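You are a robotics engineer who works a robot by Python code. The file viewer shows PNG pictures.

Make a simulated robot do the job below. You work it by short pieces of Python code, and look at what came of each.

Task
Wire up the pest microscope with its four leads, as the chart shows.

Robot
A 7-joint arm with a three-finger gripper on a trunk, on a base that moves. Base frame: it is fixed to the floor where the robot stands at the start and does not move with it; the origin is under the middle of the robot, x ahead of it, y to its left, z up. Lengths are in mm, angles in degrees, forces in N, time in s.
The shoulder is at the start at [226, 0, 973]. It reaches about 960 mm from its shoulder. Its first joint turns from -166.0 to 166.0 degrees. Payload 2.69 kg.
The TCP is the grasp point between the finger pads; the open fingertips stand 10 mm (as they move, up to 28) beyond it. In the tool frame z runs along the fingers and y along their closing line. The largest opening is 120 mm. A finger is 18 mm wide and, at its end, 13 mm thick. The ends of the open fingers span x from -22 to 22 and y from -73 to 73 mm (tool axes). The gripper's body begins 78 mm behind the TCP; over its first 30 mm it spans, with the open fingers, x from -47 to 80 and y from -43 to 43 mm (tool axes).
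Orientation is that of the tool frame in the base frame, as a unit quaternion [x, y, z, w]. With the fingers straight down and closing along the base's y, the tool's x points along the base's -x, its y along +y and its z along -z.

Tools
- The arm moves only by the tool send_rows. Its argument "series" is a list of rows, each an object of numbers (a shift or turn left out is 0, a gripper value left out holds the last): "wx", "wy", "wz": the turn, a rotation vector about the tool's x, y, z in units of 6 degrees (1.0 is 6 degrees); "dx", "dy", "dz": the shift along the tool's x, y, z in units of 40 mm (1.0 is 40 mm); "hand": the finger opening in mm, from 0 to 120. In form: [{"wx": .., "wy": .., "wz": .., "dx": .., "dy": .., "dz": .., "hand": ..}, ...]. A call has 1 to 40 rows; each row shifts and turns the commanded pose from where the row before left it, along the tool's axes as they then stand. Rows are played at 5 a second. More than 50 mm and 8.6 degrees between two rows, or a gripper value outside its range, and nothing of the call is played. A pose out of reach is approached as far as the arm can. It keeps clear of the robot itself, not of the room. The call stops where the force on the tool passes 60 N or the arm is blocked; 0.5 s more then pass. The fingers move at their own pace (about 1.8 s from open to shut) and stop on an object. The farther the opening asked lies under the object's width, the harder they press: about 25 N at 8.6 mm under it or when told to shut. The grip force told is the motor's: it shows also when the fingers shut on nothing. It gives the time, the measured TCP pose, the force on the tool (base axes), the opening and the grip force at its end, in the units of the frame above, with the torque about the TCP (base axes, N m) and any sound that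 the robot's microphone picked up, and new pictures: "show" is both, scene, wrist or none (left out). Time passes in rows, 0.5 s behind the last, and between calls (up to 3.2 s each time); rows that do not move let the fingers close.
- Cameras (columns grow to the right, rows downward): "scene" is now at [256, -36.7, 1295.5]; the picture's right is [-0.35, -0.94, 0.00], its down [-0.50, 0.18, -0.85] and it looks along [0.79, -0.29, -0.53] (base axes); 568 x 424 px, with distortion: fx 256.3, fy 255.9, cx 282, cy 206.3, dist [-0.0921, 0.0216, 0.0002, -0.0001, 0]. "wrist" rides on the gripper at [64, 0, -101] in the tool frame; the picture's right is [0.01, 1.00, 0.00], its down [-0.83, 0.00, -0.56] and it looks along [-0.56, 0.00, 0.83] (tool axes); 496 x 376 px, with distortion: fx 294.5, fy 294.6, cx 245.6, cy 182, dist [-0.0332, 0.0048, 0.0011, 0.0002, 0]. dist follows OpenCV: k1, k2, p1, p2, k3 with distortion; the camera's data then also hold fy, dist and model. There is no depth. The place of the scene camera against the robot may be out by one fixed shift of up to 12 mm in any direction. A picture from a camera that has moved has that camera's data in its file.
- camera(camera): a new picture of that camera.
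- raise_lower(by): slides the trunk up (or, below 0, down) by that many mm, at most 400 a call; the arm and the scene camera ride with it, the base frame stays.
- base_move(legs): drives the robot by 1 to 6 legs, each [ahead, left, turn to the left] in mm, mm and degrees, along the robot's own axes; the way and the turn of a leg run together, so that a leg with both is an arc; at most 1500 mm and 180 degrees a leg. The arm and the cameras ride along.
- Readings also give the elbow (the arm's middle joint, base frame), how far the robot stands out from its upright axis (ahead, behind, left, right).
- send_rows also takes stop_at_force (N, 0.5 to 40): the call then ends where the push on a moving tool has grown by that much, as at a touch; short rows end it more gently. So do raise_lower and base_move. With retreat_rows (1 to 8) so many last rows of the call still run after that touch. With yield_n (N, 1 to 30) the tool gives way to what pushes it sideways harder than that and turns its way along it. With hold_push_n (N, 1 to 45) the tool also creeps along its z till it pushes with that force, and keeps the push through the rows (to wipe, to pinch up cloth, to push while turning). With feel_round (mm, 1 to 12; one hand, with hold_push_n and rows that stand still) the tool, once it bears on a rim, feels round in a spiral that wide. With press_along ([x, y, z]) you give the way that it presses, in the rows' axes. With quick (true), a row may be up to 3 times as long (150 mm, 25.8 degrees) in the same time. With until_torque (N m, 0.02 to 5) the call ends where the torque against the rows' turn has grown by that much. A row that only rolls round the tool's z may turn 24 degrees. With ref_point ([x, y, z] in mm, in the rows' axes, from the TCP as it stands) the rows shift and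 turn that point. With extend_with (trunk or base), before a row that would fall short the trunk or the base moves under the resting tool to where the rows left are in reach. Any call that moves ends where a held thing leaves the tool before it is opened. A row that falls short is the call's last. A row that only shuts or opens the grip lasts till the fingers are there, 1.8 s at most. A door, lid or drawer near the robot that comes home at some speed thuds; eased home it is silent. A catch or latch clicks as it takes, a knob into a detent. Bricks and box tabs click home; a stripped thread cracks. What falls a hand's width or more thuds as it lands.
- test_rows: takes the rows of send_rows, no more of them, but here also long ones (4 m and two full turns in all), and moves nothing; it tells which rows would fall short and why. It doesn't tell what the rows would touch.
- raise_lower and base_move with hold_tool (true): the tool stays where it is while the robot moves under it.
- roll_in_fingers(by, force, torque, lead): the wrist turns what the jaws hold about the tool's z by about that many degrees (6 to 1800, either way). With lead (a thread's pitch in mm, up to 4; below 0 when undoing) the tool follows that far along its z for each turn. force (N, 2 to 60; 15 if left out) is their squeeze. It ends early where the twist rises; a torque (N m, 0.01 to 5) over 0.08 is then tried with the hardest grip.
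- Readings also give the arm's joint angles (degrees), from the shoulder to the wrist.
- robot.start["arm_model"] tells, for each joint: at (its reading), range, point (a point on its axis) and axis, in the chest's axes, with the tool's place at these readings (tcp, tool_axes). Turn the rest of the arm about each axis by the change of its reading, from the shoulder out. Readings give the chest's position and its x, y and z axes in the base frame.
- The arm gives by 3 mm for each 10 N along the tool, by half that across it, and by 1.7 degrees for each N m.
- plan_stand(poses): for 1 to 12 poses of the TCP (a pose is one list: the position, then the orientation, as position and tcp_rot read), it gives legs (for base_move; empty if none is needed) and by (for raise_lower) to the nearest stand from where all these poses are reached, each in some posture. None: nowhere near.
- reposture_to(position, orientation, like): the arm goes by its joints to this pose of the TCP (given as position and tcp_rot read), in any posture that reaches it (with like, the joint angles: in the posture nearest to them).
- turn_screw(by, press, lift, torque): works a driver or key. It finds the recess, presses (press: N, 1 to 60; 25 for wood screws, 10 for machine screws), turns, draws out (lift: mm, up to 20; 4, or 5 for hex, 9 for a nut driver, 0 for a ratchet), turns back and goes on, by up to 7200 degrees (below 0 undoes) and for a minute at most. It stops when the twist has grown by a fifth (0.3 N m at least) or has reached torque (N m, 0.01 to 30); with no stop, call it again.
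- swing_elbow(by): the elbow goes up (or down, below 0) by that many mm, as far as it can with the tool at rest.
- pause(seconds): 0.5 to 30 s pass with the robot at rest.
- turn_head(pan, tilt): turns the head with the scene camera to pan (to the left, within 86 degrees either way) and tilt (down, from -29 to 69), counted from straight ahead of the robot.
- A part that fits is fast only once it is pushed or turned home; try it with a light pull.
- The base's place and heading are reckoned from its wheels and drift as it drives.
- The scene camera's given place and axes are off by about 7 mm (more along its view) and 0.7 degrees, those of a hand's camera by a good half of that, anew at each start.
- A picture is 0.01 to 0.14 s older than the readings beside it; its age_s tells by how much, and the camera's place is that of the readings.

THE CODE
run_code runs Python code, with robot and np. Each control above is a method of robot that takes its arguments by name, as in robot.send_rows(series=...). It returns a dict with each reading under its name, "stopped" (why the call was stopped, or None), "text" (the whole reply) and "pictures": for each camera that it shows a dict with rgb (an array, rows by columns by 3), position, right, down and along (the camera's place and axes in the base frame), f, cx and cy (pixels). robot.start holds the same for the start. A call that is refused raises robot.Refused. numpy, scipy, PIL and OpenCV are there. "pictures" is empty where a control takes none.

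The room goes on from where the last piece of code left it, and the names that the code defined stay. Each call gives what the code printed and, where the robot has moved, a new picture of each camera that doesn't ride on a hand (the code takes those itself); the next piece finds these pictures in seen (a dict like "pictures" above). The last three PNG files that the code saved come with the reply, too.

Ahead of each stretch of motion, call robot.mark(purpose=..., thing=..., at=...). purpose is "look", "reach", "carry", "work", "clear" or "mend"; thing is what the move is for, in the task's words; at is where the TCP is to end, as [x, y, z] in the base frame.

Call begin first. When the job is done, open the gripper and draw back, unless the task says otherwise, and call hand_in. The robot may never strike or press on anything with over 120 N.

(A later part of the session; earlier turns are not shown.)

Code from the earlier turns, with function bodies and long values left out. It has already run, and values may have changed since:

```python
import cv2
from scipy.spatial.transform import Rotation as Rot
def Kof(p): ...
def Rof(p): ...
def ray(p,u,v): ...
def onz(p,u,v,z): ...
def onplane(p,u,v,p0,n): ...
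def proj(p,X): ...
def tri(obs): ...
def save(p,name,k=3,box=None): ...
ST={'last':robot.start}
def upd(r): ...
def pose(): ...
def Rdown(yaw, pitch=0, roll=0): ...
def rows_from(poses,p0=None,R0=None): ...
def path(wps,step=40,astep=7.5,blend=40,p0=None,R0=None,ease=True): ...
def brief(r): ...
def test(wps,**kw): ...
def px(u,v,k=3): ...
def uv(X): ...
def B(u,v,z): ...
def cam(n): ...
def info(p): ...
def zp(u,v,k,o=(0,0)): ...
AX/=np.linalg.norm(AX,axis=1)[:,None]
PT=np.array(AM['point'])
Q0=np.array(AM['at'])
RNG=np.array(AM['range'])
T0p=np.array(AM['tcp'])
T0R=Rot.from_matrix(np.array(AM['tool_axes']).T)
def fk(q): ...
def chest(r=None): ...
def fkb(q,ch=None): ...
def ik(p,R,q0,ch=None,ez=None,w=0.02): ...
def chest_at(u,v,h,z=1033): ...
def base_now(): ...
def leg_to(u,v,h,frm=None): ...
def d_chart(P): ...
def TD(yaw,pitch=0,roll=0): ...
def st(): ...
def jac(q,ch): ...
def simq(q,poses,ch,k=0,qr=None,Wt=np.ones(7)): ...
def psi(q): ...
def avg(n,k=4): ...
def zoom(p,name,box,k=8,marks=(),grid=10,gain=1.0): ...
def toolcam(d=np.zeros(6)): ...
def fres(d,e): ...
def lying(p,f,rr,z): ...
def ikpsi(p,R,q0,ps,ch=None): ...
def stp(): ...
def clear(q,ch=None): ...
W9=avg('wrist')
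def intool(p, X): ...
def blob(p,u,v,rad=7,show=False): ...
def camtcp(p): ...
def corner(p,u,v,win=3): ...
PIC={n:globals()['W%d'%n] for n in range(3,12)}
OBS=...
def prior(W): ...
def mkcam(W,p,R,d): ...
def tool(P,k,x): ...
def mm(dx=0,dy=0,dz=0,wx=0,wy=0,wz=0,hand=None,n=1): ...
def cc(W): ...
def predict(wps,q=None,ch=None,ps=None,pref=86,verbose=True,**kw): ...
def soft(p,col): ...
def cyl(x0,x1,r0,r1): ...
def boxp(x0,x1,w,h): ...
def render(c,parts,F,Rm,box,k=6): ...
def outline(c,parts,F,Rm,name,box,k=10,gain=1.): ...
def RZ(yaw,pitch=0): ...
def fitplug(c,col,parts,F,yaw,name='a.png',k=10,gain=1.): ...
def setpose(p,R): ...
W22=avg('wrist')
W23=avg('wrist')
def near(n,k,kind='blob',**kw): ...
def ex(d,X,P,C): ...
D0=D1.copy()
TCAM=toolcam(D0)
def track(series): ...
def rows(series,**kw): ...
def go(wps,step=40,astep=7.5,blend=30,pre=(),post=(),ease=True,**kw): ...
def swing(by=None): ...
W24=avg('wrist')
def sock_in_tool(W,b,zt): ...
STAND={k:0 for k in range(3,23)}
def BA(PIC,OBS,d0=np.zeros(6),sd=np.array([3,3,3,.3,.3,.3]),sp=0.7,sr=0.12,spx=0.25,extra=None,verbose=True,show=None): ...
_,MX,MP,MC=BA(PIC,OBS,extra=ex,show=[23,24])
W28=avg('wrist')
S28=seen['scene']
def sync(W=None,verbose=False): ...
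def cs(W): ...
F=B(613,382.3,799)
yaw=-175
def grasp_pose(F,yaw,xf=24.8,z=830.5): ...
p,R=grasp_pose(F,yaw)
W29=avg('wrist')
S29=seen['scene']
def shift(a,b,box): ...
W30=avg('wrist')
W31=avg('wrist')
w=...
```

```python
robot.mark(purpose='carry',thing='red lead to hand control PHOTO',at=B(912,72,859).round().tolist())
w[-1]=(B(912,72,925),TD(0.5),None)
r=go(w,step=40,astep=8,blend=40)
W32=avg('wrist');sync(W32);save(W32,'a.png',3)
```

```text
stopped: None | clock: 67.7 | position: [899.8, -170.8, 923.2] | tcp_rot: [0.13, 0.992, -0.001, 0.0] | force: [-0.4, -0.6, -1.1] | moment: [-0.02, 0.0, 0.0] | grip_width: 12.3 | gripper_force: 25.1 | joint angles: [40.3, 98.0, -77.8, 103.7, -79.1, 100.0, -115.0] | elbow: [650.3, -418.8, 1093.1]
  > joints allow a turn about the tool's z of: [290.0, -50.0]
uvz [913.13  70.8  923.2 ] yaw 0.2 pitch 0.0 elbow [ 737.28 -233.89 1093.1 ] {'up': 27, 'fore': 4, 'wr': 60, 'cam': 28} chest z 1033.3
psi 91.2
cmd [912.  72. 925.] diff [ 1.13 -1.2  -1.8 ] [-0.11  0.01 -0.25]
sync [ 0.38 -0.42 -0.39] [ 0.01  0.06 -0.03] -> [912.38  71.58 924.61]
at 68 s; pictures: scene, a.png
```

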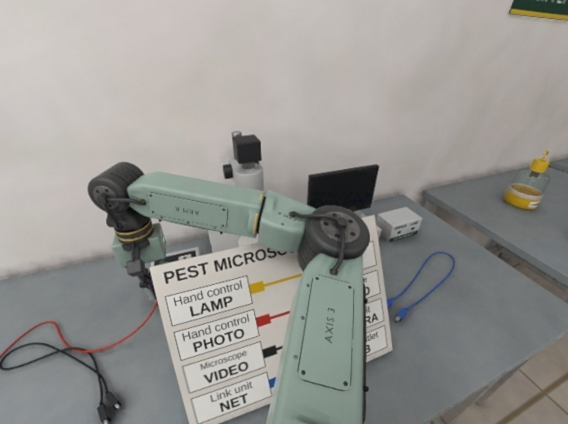

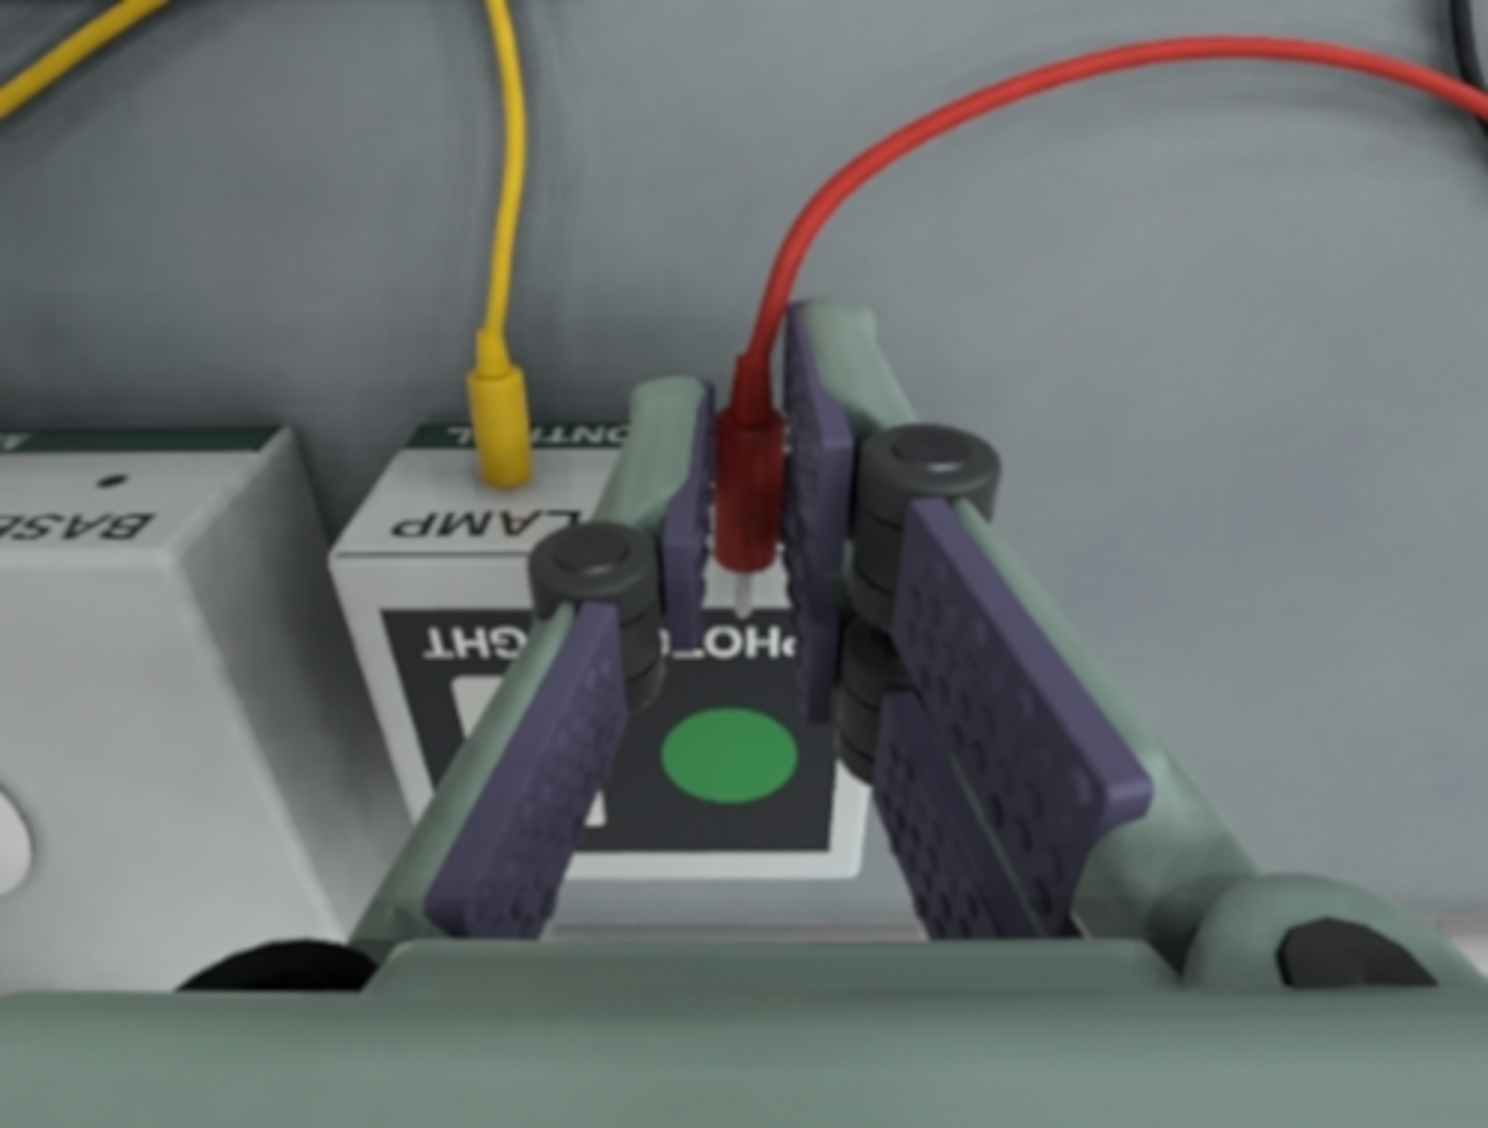

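```python
S32=seen['scene']
print('chart',shift(S28,S32,(185,265,275,400)),'scope',shift(S28,S32,(215,125,280,180)))
swing()
w=[(B(911.9,71.8,859.3),TD(0.6),None)]
predict(w,step=35,pref=92)
r=go(w,step=35)
W33=avg('wrist');sync(W33);zoom(W33,'a.png',(215,165,285,245),12,marks=proj(TCAM,[[x,-0.3,31.4] for x in(-24,-37.7,-43.7)]),gain=1.3);zoom(S32,'b.png',(0,290,200,424),7);save(W33,'c.png',3)
```

```text
chart [0.08 0.41] scope [0.05 0.55]
swing 131.0 None
uvz [912.99  70.55 923.1 ] yaw 0.1 pitch 0.0 elbow [ 689.3  -204.84 1227.5 ] {'up': 152, 'fore': 97, 'wr': 60, 'cam': 29} chest z 1033.6
psi 58.9
end [  41.  112.  -98.  107.  -71.   77. -118.] psi 68 min {'up': 88, 'fore': 40, 'wr': 58, 'cam': 34, 'lim': 4, 'err': 0}
stopped: None | clock: 70.0 | position: [897.6, -170.4, 860.0] | tcp_rot: [0.125, 0.992, 0.0, -0.001] | force: [0.3, -0.3, -0.7] | moment: [-0.02, 0.02, 0.0] | grip_width: 12.3 | gripper_force: 24.8 | joint angles: [41.5, 109.1, -95.1, 106.7, -72.8, 80.1, -117.7] | elbow: [633.0, -412.9, 1147.3]
  > joints allow a turn about the tool's z of: [290.0, -50.0]
uvz [910.9   70.61 860.  ] yaw 0.8 pitch -0.1 elbow [ 719.04 -232.72 1147.3 ] {'up': 73, 'fore': 30, 'wr': 59, 'cam': 54} chest z 1033.1
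psi 71.6
cmd [911.9  71.8 859.3] diff [-1.   -1.19  0.7 ] [0.01 0.11 0.22]
sync [-0.36 -0.55  0.32] [-0.03  0.05 -0.01] -> [911.54  71.25 859.62]
at 70 s; pictures: scene, a.png, b.png, c.png
```

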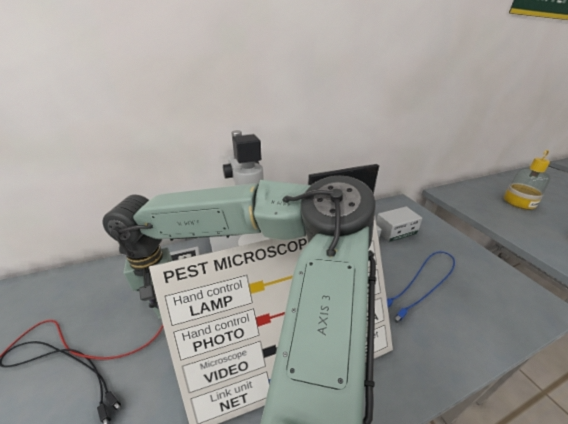

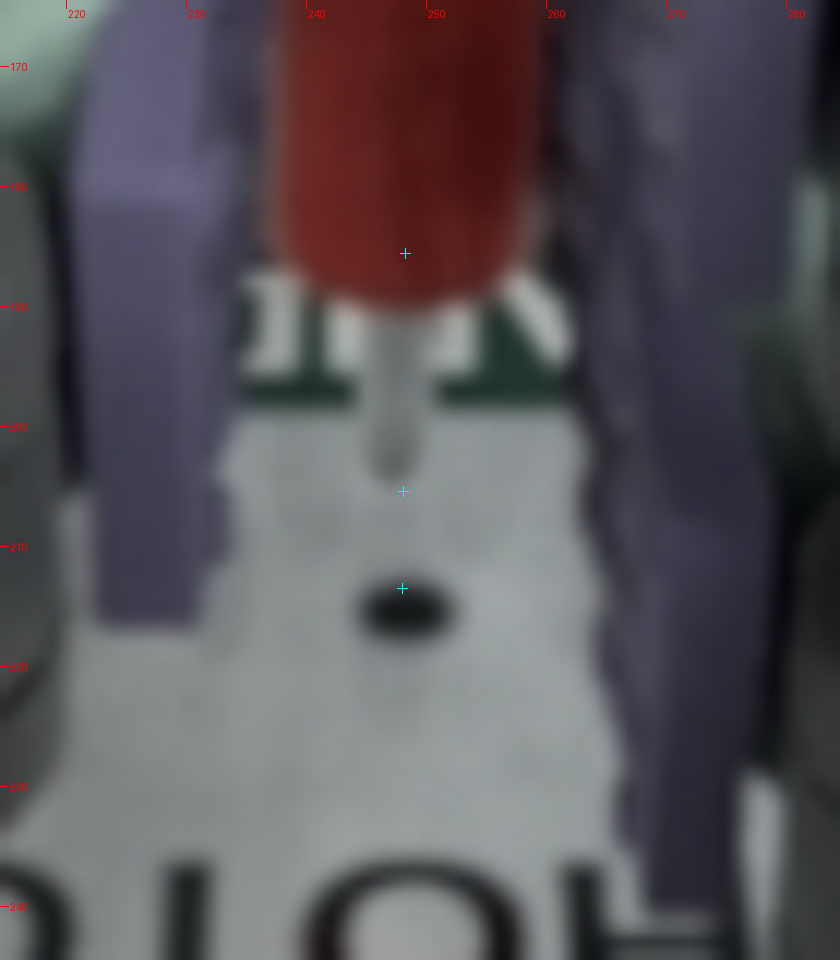

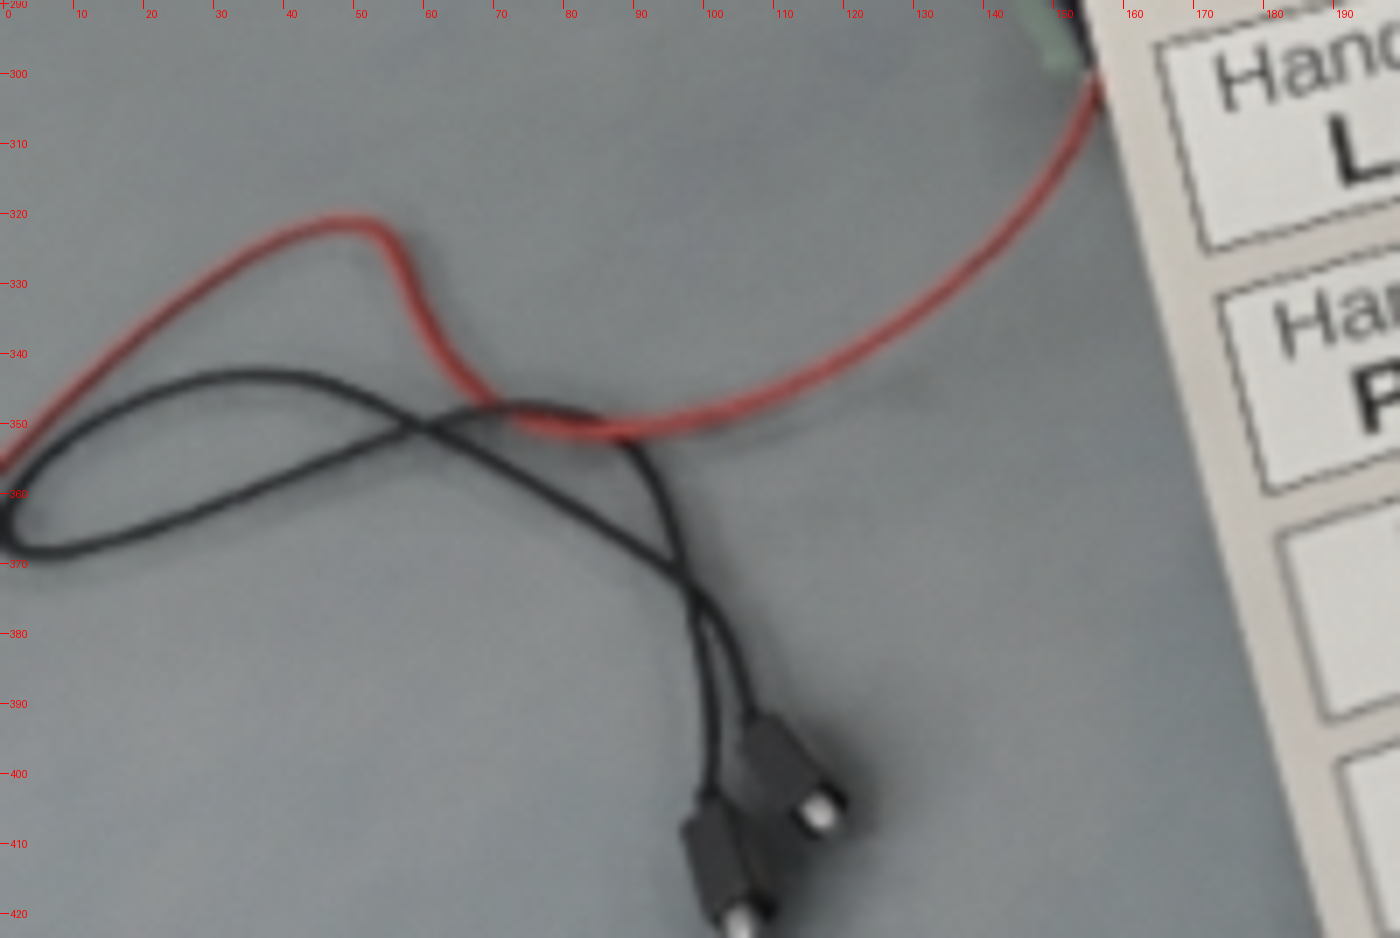

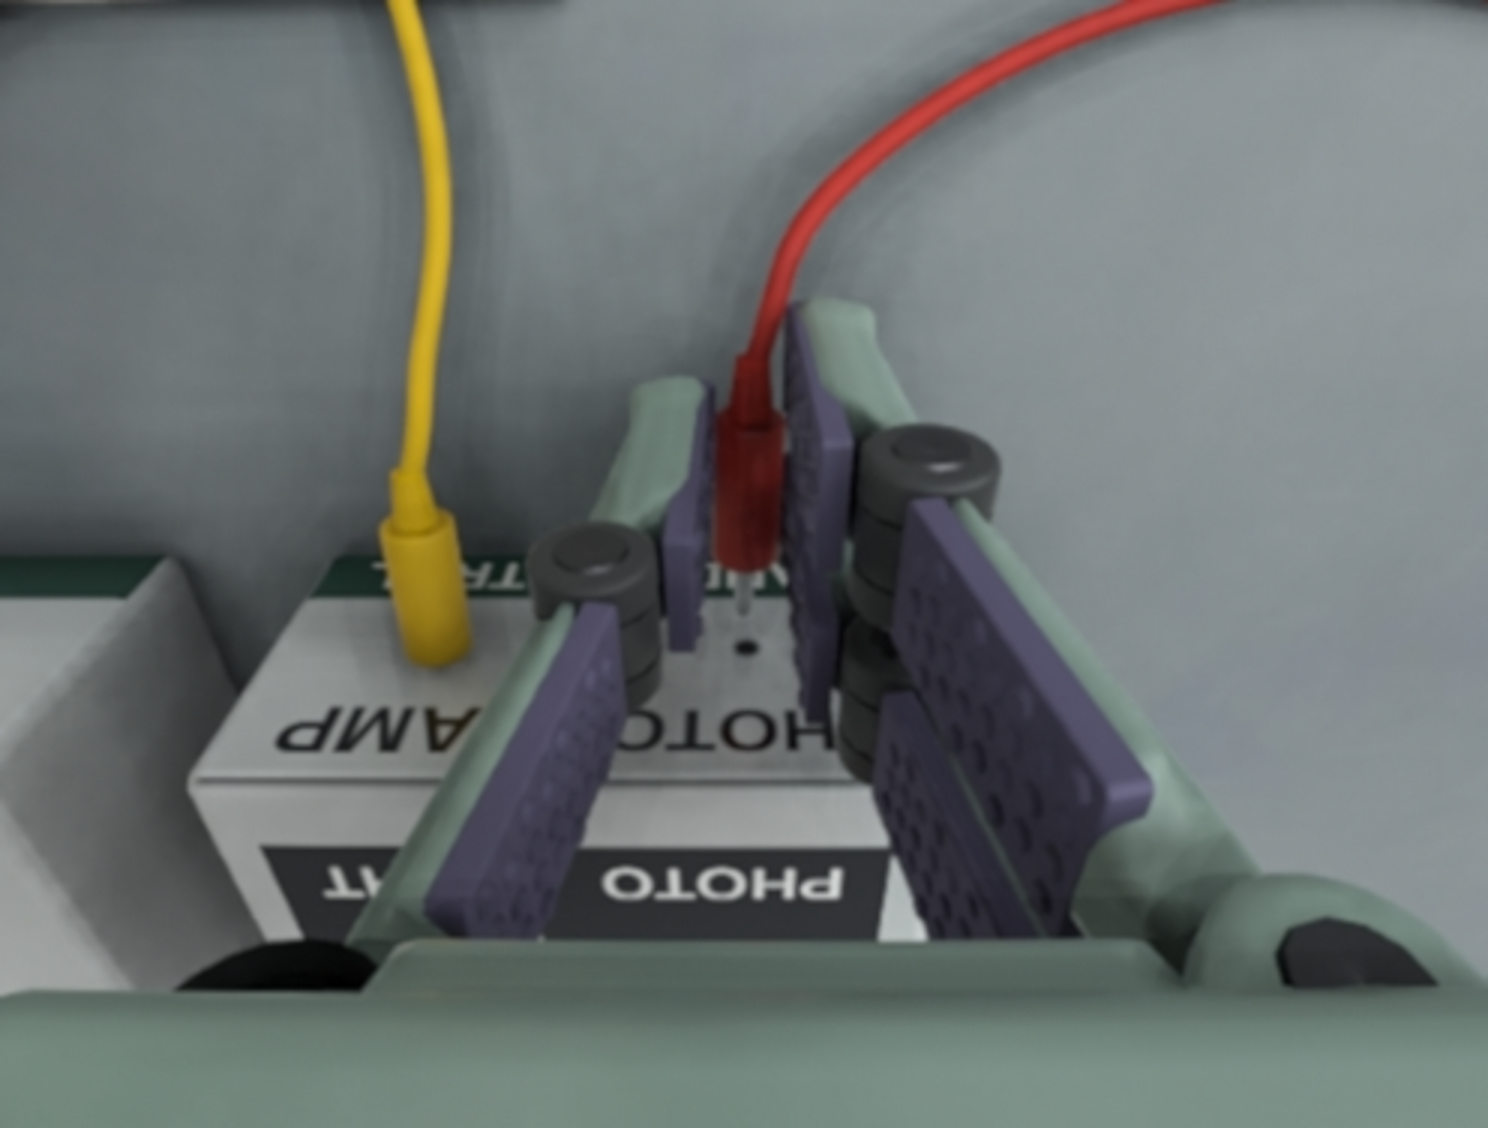

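```python
for k in (32,33): PIC[k]=globals()['W%d'%k];STAND[k]=1
def near(n,k,kind='blob',**kw):
    W=PIC[k];q=proj(mkcam(W,*prior(W),D0),MX[n]-SOFF[STAND[k]])[0]
    return blob(W,*q,**kw) if kind=='blob' else corner(W,*q)
SOFF={0:np.zeros(3),1:B(1,-1.3,0)}
OBS['BASE'][32]=near('BASE',32)
for k in (32,33): OBS['blackFR'][k]=near('blackFR',k,'c');OBS['bandML'][k]=near('bandML',k,'c')
OBS['PHOTOh'][33]=blob(W33,248.4,215.4,6)
OBS['bandHR']={32:corner(W32,*px(402,450)),33:corner(W33,*px(304,598)),23:corner(W23,*px(1193,460)),24:corner(W24,450,190.5),22:corner(W22,*px(586,461)),9:corner(W9,139,193)}
_,MX,MP,MC=BA(PIC,OBS,extra=ex,show=[32,33]);print(tool(MP,33,MX['PHOTOh']),tool(MP,24,MX['RING']),tool(MP,17,MX['LAMP']),OBS['PHOTOh'][33])
```

```text
mount [-1.01 -1.72 -1.04  0.25 -0.03  0.24] cost 131.4 stands [(array([ 1.01, -0.66]), np.float64(0.04))]
BASE [958.62 -92.62 828.46] [0.3, 0.1, 0.1, 0.1, 0.1, 0.1, 0.1, 0.1]
blackFR [973.92 -14.18 862.38] [0.3, 0.2, 0.2, 0.1, 0.3, 0.1, 0.3]
bandML [959.39 -62.48 810.87] [0.3, 0.1, 0.3, 0.2, 0.2, 0.1, 0.2, 0.1, 0.5, 0.2, 0.1]
PHOTOh [957.29  70.96 827.23] [0.0, 0.2, 0.2, 0.1]
bandHR [958.72 -21.6  810.83] [0.4, 0.4, 0.1, 0.4, 1.2, 1.4]
32 [914.38  70.38 924.11] [ 0.27 -0.02 -0.07  0.02 -0.01 -0.03]
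33 [911.36  70.06 859.88] [-0.26  0.58 -0.34  0.14 -0.06 -0.02]
[-46.03   0.2   32.54] [-40.07   0.27  32.61] [-24.65  -0.22  30.07] (np.float64(248.2977119850739), np.float64(215.49708474493053))
at 70 s; pictures: none, as the robot has not moved
```

```python
robot.mark(purpose='work',thing='red plug into hand control PHOTO',at=B(932,72,859).round().tolist())
r=rows(mm(dx=-10.3,dy=0.7,dz=0.2))
W34=avg('wrist');zoom(W34,'a.png',(215,165,285,245),12,gain=1.5)
```

```text
stopped: None | clock: 70.5 | position: [907.0, -171.1, 859.3] | tcp_rot: [0.126, 0.992, 0.0, -0.005] | force: [-7.1, -0.4, 2.1] | moment: [-0.04, 0.14, -0.1] | grip_width: 12.3 | gripper_force: 24.8 | joint angles: [40.4, 108.7, -95.5, 104.4, -72.5, 80.7, -118.9] | elbow: [639.5, -408.3, 1144.2]
  > joints allow a turn about the tool's z of: [290.0, -50.0]
uvz [920.15  72.39 859.3 ] yaw 0.7 pitch -0.6 elbow [ 724.11 -226.58 1144.2 ] {'up': 68, 'fore': 28, 'wr': 69, 'cam': 61} chest z 1033.2
psi 71.8
cmd [921.83  72.06 859.41] diff [-1.68  0.33 -0.11] [0.1  0.52 0.12]
at 71 s; pictures: scene, a.png
```

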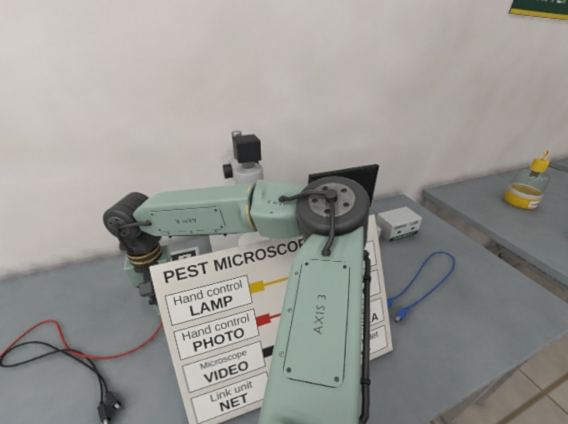

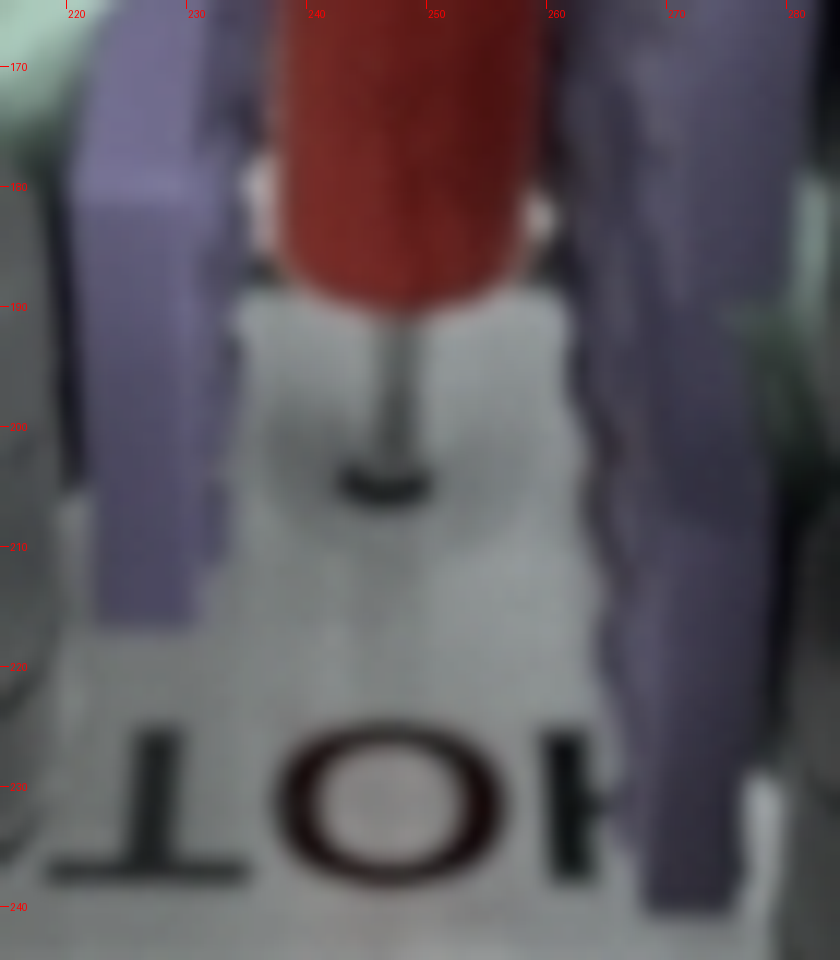

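```python
r=rows(mm(dx=0.8,dy=-0.5,dz=-1.3))
W35=avg('wrist');zoom(W35,'a.png',(215,165,285,245),12,gain=1.5)
```

```text
stopped: None | clock: 71.1 | position: [907.6, -171.4, 860.8] | tcp_rot: [0.126, 0.992, -0.001, -0.002] | force: [-0.7, 0.4, -0.7] | moment: [0.04, 0.09, 0.01] | grip_width: 12.3 | gripper_force: 25.3 | joint angles: [40.5, 108.8, -95.4, 104.4, -72.7, 80.6, -119.0] | elbow: [640.1, -407.9, 1146.0]
  > joints allow a turn about the tool's z of: [290.0, -50.0]
uvz [920.81  72.26 860.8 ] yaw 0.7 pitch -0.2 elbow [ 724.58 -226.04 1146.  ] {'up': 69, 'fore': 29, 'wr': 69, 'cam': 62} chest z 1033.1
psi 71.8
cmd [921.03  71.55 860.71] diff [-0.22  0.71  0.09] [-0.05  0.19  0.12]
at 71 s; pictures: scene, a.png
```

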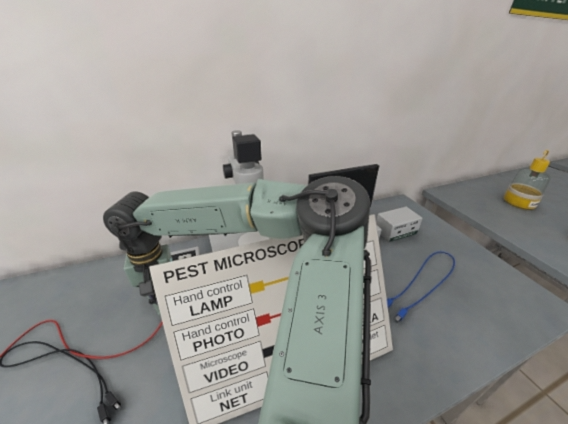

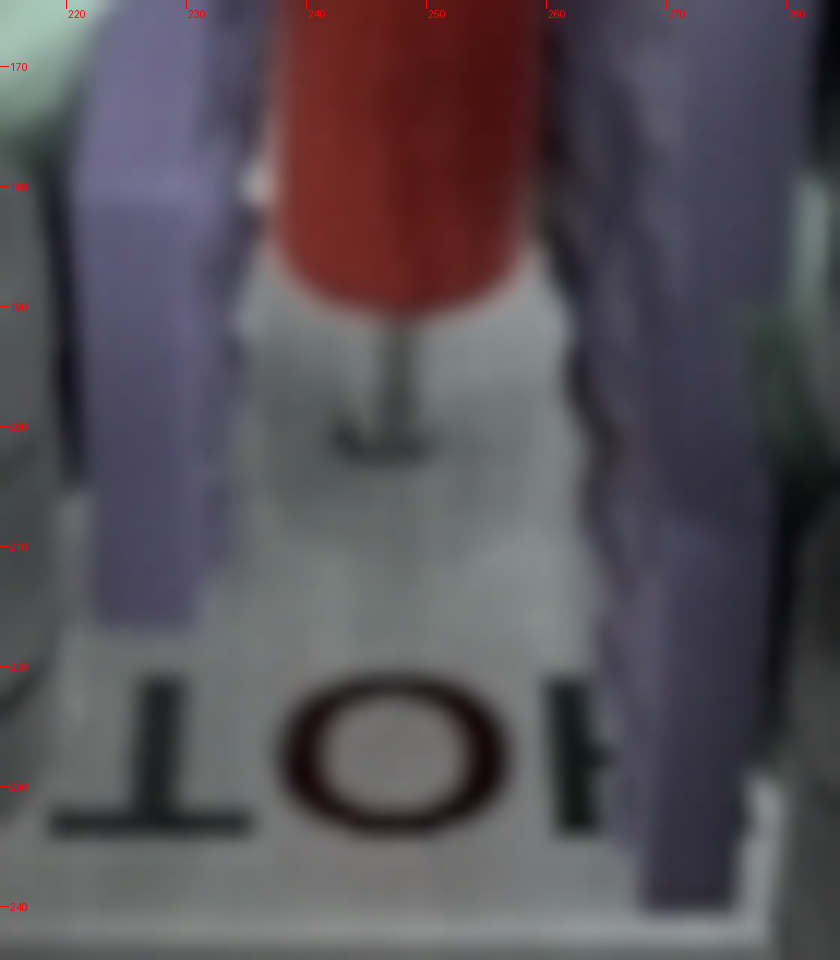

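```python
r=rows(mm(dx=-15.8,dy=-0.3,dz=0.2,n=2))
W36=avg('wrist');zoom(W36,'a.png',(215,165,285,245),8,gain=1.5)
```

```text
stopped: None | clock: 71.8 | position: [918.5, -175.1, 861.3] | tcp_rot: [0.125, 0.992, -0.002, -0.008] | force: [-14.5, 1.7, -0.3] | moment: [0.04, 0.39, -0.03] | grip_width: 12.3 | gripper_force: 25.1 | joint angles: [39.0, 108.2, -95.9, 101.1, -72.2, 81.8, -120.9] | elbow: [646.8, -404.1, 1143.7]
  > joints allow a turn about the tool's z of: [300.0, -50.0]
  > heard: snap
uvz [932.3   71.55 861.3 ] yaw 0.8 pitch -0.9 elbow [ 730.05 -220.61 1143.7 ] {'up': 64, 'fore': 28, 'wr': 81, 'cam': 71} chest z 1034.1
psi 72.2
cmd [936.84  71.41 860.5 ] diff [-4.54  0.13  0.8 ] [-0.08  0.89  0.23]
at 72 s; pictures: scene, a.png
```

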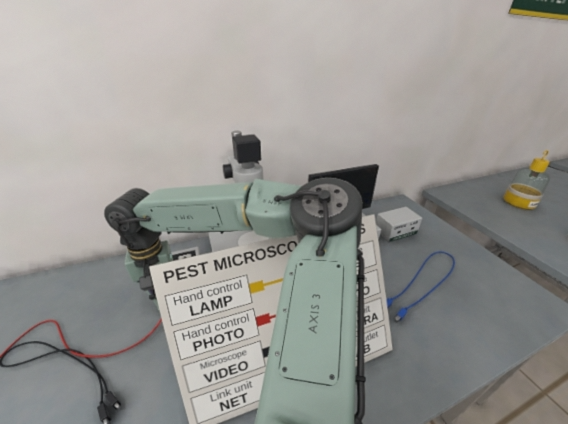

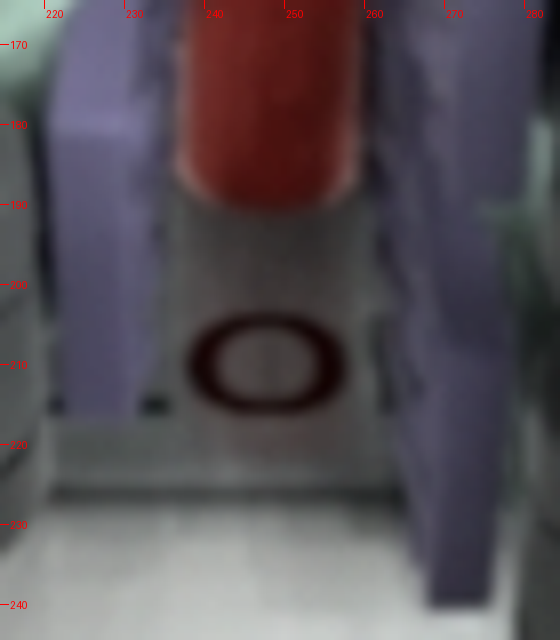

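```python
r=rows(mm(dx=6.8)+[{},{}])
W37=avg('wrist');zoom(W37,'a.png',(215,165,285,245),8,gain=1.5)
robot.mark(purpose='look',thing='red and black leads',at=pose()[0].round().tolist())
r=upd(robot.turn_head(pan=40,tilt=48));S37=avg('scene');save(S37,'b.png',3)
```

```text
stopped: None | clock: 72.8 | position: [918.0, -175.0, 860.8] | tcp_rot: [0.128, 0.992, 0.0, 0.001] | force: [2.3, -0.6, 0.2] | moment: [0.04, -0.01, 0.06] | grip_width: 12.3 | gripper_force: 25.3 | joint angles: [39.7, 108.5, -95.7, 102.5, -73.1, 80.8, -120.0] | elbow: [639.0, -407.1, 1144.2]
  > mean force: [2.06, -0.58, 0.7]
  > joints allow a turn about the tool's z of: [290.0, -50.0]
uvz [931.79  71.51 860.8 ] yaw 0.5 pitch 0.1 elbow [ 723.31 -225.55 1144.2 ] {'up': 65, 'fore': 27, 'wr': 76, 'cam': 69} chest z 1032.5
psi 72.0
cmd [930.04  71.34 860.5 ] diff [1.75 0.17 0.3 ] [ 0.02 -0.16 -0.11]
at 75 s; pictures: scene, a.png, b.png
```

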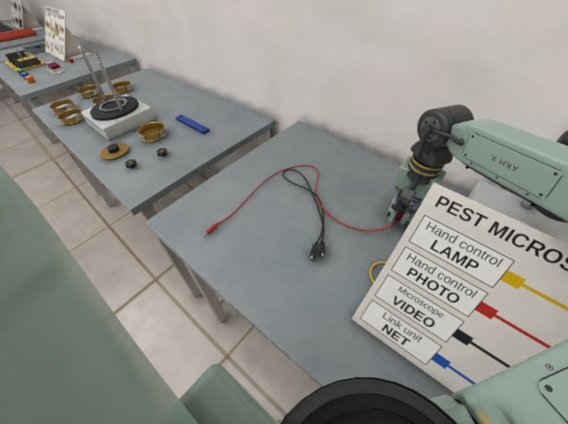

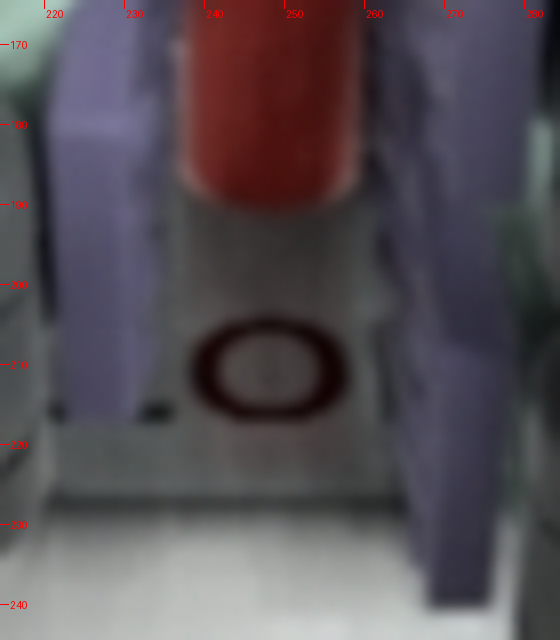

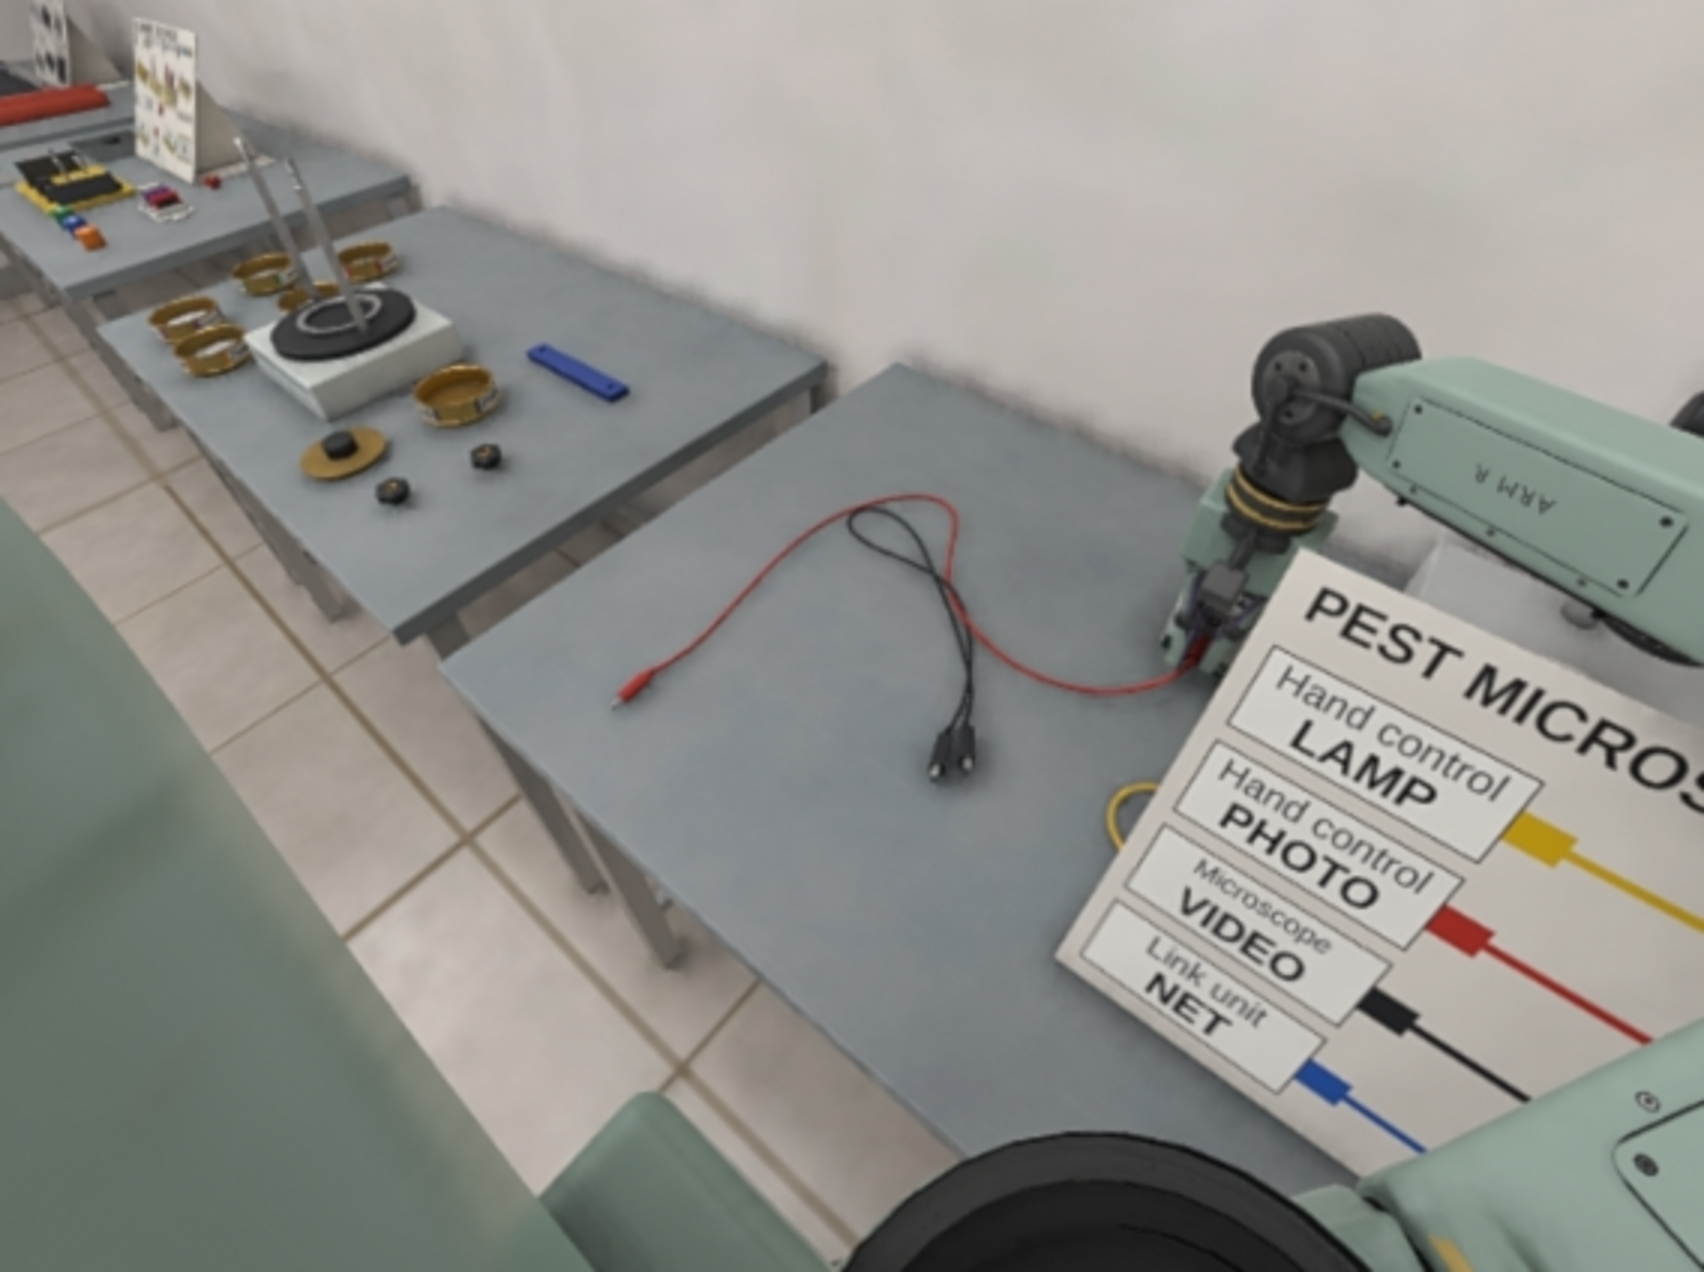

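```python
zoom(S37,'a.png',(270,155,350,270),10,gain=1.3)
for z in (800,806,812):
    print(z,[uv(onz(S37,*px(*b),z))[:2] for b in [(621,698),(648,677),(938,766),(945,735),(967,760),(966,730),(1057,956)]])
c=cs(W28);c=mkcam(W28,*prior(W28),D0);F,d,yaw=lying(c,px(623,297),px(619,209),799.4)
```

```text
800 [array([611.15, 423.39]), array([641.09, 423.24]), array([731.56, 178.33]), array([759.05, 191.13]), array([750.92, 163.79]), array([774.15, 180.71]), array([662.22,  28.73])]
806 [array([609.22, 418.89]), array([638.81, 418.73]), array([728.25, 176.61]), array([755.43, 189.26]), array([747.39, 162.24]), array([770.36, 178.96]), array([659.7 ,  28.71])]
812 [array([607.28, 414.38]), array([636.54, 414.22]), array([724.95, 174.88]), array([751.81, 187.39]), array([743.87, 160.68]), array([766.57, 177.21]), array([657.18,  28.69])]
front [609.95 421.73 799.4 ] len 27.8 yaw -175.9
at 75 s; pictures: a.png
```

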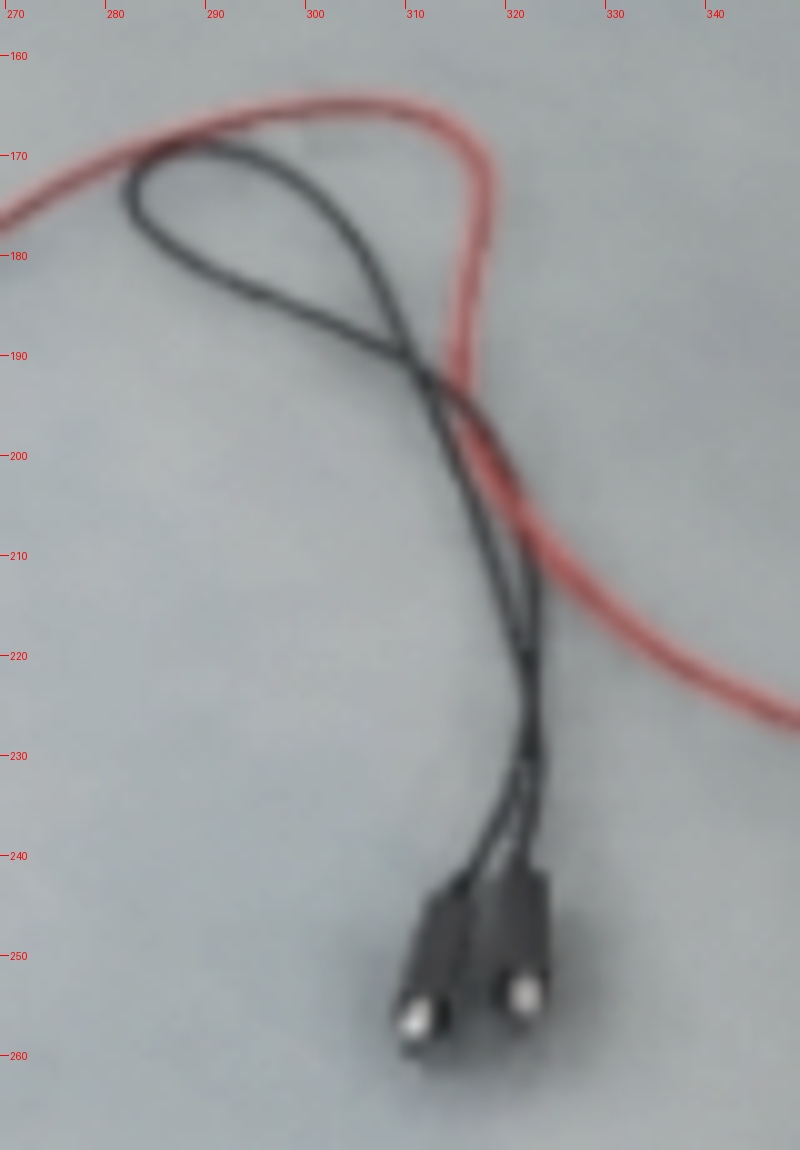

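```python
def jacf(q,ch):
    c,C=ch;R=np.eye(3);t=np.zeros(3);ax=[];pt=[]
    for i in range(7):
        pt.append(R@PT[i]+t);ax.append(R@AX[i]);Ri=cv2.Rodrigues(AX[i]*np.radians(q[i]-Q0[i]))[0];t=R@(PT[i]-Ri@PT[i])+t;R=R@Ri
    Cm=C.as_matrix();p=R@T0p+t;ax=np.array(ax);J=np.r_[Cm@np.cross(ax,p-np.array(pt)).T*np.pi/180,Cm@ax.T]
    return Cm@p+c,Rot.from_matrix(Cm@R)*T0R,J
def sim2(q,poses,ch,mar=15,rate=1.5,Wt=np.ones(7),kh=0,sub=2):
    q=np.array(q,float);out=[];p0,R0,_=jacf(q,ch)
    for p1,R1,h in poses:
        for s in range(1,sub+1):
            p=p0+(p1-p0)*s/sub;R=R0*Rot.from_rotvec((R0.inv()*R1).as_rotvec()*s/sub)
            for it in range(2):
                a,A,J=jacf(q,ch);Ji=np.linalg.pinv(J/Wt)/Wt[:,None];q=q+Ji@np.r_[p-a,(R*A.inv()).as_rotvec(degrees=True)]
            n=np.linalg.svd(J)[2][-1]
            cost=lambda x:(np.clip(mar-np.minimum(x-RNG[:,0],RNG[:,1]-x),0,None)**2).sum()
            ts=np.linspace(-1,1,21)*rate*2;q=q+n*ts[np.argmin([cost(q+n*t)+1e-4*t*t for t in ts])]
            if kh: q=q+kh*n*(n@(Q0-q))
        out.append(q);p0,R0=p1,R1
    return np.array(out)
c0=chest_at(213,124,0,1032);c1=chest_at(215.8,-32,0,1033)
CS=[([119.5,99.9,-59.2,110.4,-68.4,114.3,-155.8],c0,[(B(670,-20,1020),TD(-50),45),(B(760,230,1000),TD(-85),40)],dict(blend=150,step=45),[52.6,111.7,-65.2,125.3,-57.7,96.1,-15.6]),
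([56.6,120.0,-68.1,125.3,-53.3,88.6,-20.8],c0,[(B(985,207,905),TD(-117),32)],dict(step=40),[37.5,105.0,-89.7,89.4,-74.8,90.9,-10.9]),
([33.7,116.6,-112.4,93.3,-62.7,68.6,-15.3],c0,[(B(977,205,900),TD(-112),None),(B(925,150,915),TD(-60),None),(B(915,90,910),TD(-20),None)],dict(step=30),[59.1,104.1,-83.8,105.8,-74.6,92.1,-112.1]),
([59.1,104.1,-83.8,105.8,-74.6,92.1,-112.1],c0,[(B(914,20,900),TD(0),None),(B(914,7,886),TD(0),None)],dict(step=30,blend=15),[67.9,99.6,-84.1,105.0,-79.1,92.9,-141.9]),
([64.5,109.5,-96.6,102.3,-72.5,79.8,-144.6],c0,[(B(926,11,915),TD(0),None),(B(935,120,938),TD(-25),None),(B(1012,180,923),TD(-60.6),None)],dict(step=35,blend=25),[37.0,109.9,-94.0,82.1,-69.5,89.3,-75.2]),
([35.8,109.1,-106.4,85.8,-69.1,75.6,-82.1],c0,[(B(1010,180,905),TD(-50),None),(B(935,150,928),TD(-15),None),(B(917,100,920),TD(0),None),(B(917,20,912),TD(0),None)],dict(step=35,blend=30),[66.3,105.1,-84.5,103.4,-74.0,92.0,-141.6]),
([64.2,108.8,-96.4,101.5,-72.8,80.6,-145.2],c1,[(B(924,-149,912),TD(0),None),(B(917,-100,915),TD(0),None),(B(920,40,925),TD(0),None),(B(925,130,975),TD(-12),None),(B(790,300,1010),TD(-95),26),(B(637,386,985),TD(-174.3),26)],dict(step=45,astep=8,blend=40),[-8.5,112.5,-79.4,103.3,-65.2,94.8,109.8]),
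([-11.8,120.1,-106.8,112.3,-66.1,64.8,109.4],c1,[(B(645,380,900),TD(-172),None),(B(760,310,985),TD(-110),None),(B(900,170,965),TD(-25),None),(B(912,72,925),TD(0.5),None)],dict(step=40,astep=8,blend=40),[40.3,98.0,-77.8,103.7,-79.1,100.0,-115.0])]
for par in [dict(),dict(rate=.7),dict(rate=1.0,Wt=np.array([2,2,1.5,1.5,1,1,1.])),dict(rate=1.0,Wt=np.array([1,1,1,1,1,1,.1])),dict(rate=1.0,kh=0.05)]:
    o=[]
    for q,ch,w,kw,qe in CS:
        p0,R0,_=fkb(np.array(q),ch);x=sim2(q,path(w,p0=p0,R0=R0,**kw),ch,**par)[-1];o.append(round(psi(x)-psi(qe),1))
    print(par,np.array(o))
```

```text
{} [-13.6   0.8   2.5  -0.3   1.7   0.5   4.8  -0.1]
{'rate': 0.7} [-36.8  -1.5   1.1  -0.3   1.7   0.4   4.7   0. ]
{'rate': 1.0, 'Wt': array([2. , 2. , 1.5, 1.5, 1. , 1. , 1. ])} [-19.3  -1.2  -2.3  -2.1   2.7  -1.7   4.8  -1. ]
{'rate': 1.0, 'Wt': array([1. , 1. , 1. , 1. , 1. , 1. , 0.1])} [ 3.5  0.2 -5.5 -3.2  4.3 -3.4  4.7 -5.5]
{'rate': 1.0, 'kh': 0.05} [-9.8  0.4  8.3  3.9  7.1  9.9 -5.4  0.1]
at 75 s; pictures: none, as the robot has not moved
```

```python
def predict(wps,q=None,ch=None,verbose=True,step=40,astep=7.5,blend=30,dps=4):
    ch=ch or chest();q=np.array(q if q is not None else ST['last']['joint angles'],float); p0,R0,_=fkb(q,ch); mins={}
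    ps=path(wps,step,astep,blend,p0,R0);Q=sim2(q,ps,ch)
    for i,(x,(p,R,h)) in enumerate(zip(Q,ps)):
        c=clear(x,ch);c['lim']=np.min(np.minimum(x-RNG[:,0],RNG[:,1]-x));c['err']=-np.linalg.norm(fkb(x,ch)[0]-p)
        x2,e=ikpsi(p,R,x,psi(x)+min(dps,0.5*(i+1)),ch);c2=clear(x2,ch);c['worst']=min(c2['up'],c2['fore'])
        for k,v in c.items(): mins[k]=min(mins.get(k,1e9),v)
    if verbose: print('end',Q[-1].round(),'psi %.0f'%psi(Q[-1]),'min',{k:round(float(v)) for k,v in mins.items()})
    ST['pred']=mins;return Q[-1]
def safe(m=5): return min(ST['pred'][k] for k in('worst','wr','cam'))>m and ST['pred']['lim']>1
pR,RR=grasp_pose(F,yaw)
w=[(B(923,71,915),TD(0.5),None),(B(915,150,965),TD(-15),None),(B(790,330,985),TD(-95),26),(np.r_[pR[:2],915],RR,26)]
q=predict(w,step=45,astep=8,blend=40)
predict([(pR,RR,None)],q=q,step=40);
x,e=ikpsi(np.r_[pR[:2],915],RR,q,62);print(x.round());predict([(pR,RR,None)],q=x,step=40);
```

```text
end [-14. 109. -88. 102. -71.  88. 112.] psi 76 min {'up': 48, 'fore': 37, 'wr': 71, 'cam': 44, 'lim': 15, 'err': 0, 'worst': 31}
end [-15. 103. -95. 105. -78.  82. 114.] psi 76 min {'up': 38, 'fore': 40, 'wr': 346, 'cam': 380, 'lim': 16, 'err': 0, 'worst': 32}
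[-14. 120. -97. 102. -61.  78. 107.]
end [-15. 107. -99. 105. -75.  78. 113.] psi 71 min {'up': 55, 'fore': 57, 'wr': 346, 'cam': 380, 'lim': 8, 'err': 0, 'worst': 47}
at 75 s; pictures: none, as the robot has not moved
```

```python
robot.mark(purpose='clear',thing='red plug in hand control PHOTO',at=B(923,71,915).round().tolist())
r=rows(mm(dx=-0.8)+[dict(hand=26)])
robot.mark(purpose='reach',thing='red lead, second plug',at=pR.round().tolist())
r=go(w,step=45,astep=8,blend=40)
W38=avg('wrist');sync(W38);save(W38,'a.png',3)
```

```text
stopped: None | clock: 75.3 | position: [918.2, -173.7, 860.5] | tcp_rot: [0.126, 0.992, 0.0, 0.003] | force: [0.3, 0.5, -1.3] | moment: [0.0, 0.03, 0.01] | grip_width: 26.1 | gripper_force: 0.1 | joint angles: [39.7, 108.5, -95.7, 102.7, -73.2, 80.6, -119.8] | elbow: [639.0, -407.1, 1144.2]
  > joints allow a turn about the tool's z of: [300.0, -50.0]
uvz [931.64  72.82 860.5 ] yaw 0.7 pitch 0.3 elbow [ 723.31 -225.55 1144.2 ] {'up': 66, 'fore': 27, 'wr': 75, 'cam': 69} chest z 1032.5
psi 72.0
cmd [930.84  71.35 860.5 ] diff [ 0.81  1.47 -0.  ] [-0.01 -0.39  0.12]
stopped: None | clock: 80.8 | position: [722.7, 242.7, 914.8] | tcp_rot: [0.995, -0.096, 0.003, 0.002] | force: [0.1, 0.6, 0.3] | moment: [-0.01, 0.06, 0.01] | grip_width: 26.1 | gripper_force: 0.1 | joint angles: [-14.1, 107.7, -87.1, 101.8, -72.3, 89.4, 112.4] | elbow: [759.0, -115.1, 1145.5]
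  > joints allow a turn about the tool's z of: [60.0, -280.0]
uvz [633.92 423.49 914.8 ] yaw -175.8 pitch -0.4 elbow [ 762.65   87.68 1145.5 ] {'up': 61, 'fore': 63, 'wr': 357, 'cam': 383} chest z 1033.7
psi 77.8
cmd [634.71 423.19 915.  ] diff [-0.79  0.3  -0.2 ] [-0.26 -0.32  0.11]
sync [-0.29 -0.17 -0.37] [-0.05 -0.06  0.04] -> [634.42 423.02 914.63]
at 81 s; pictures: scene, a.png
```

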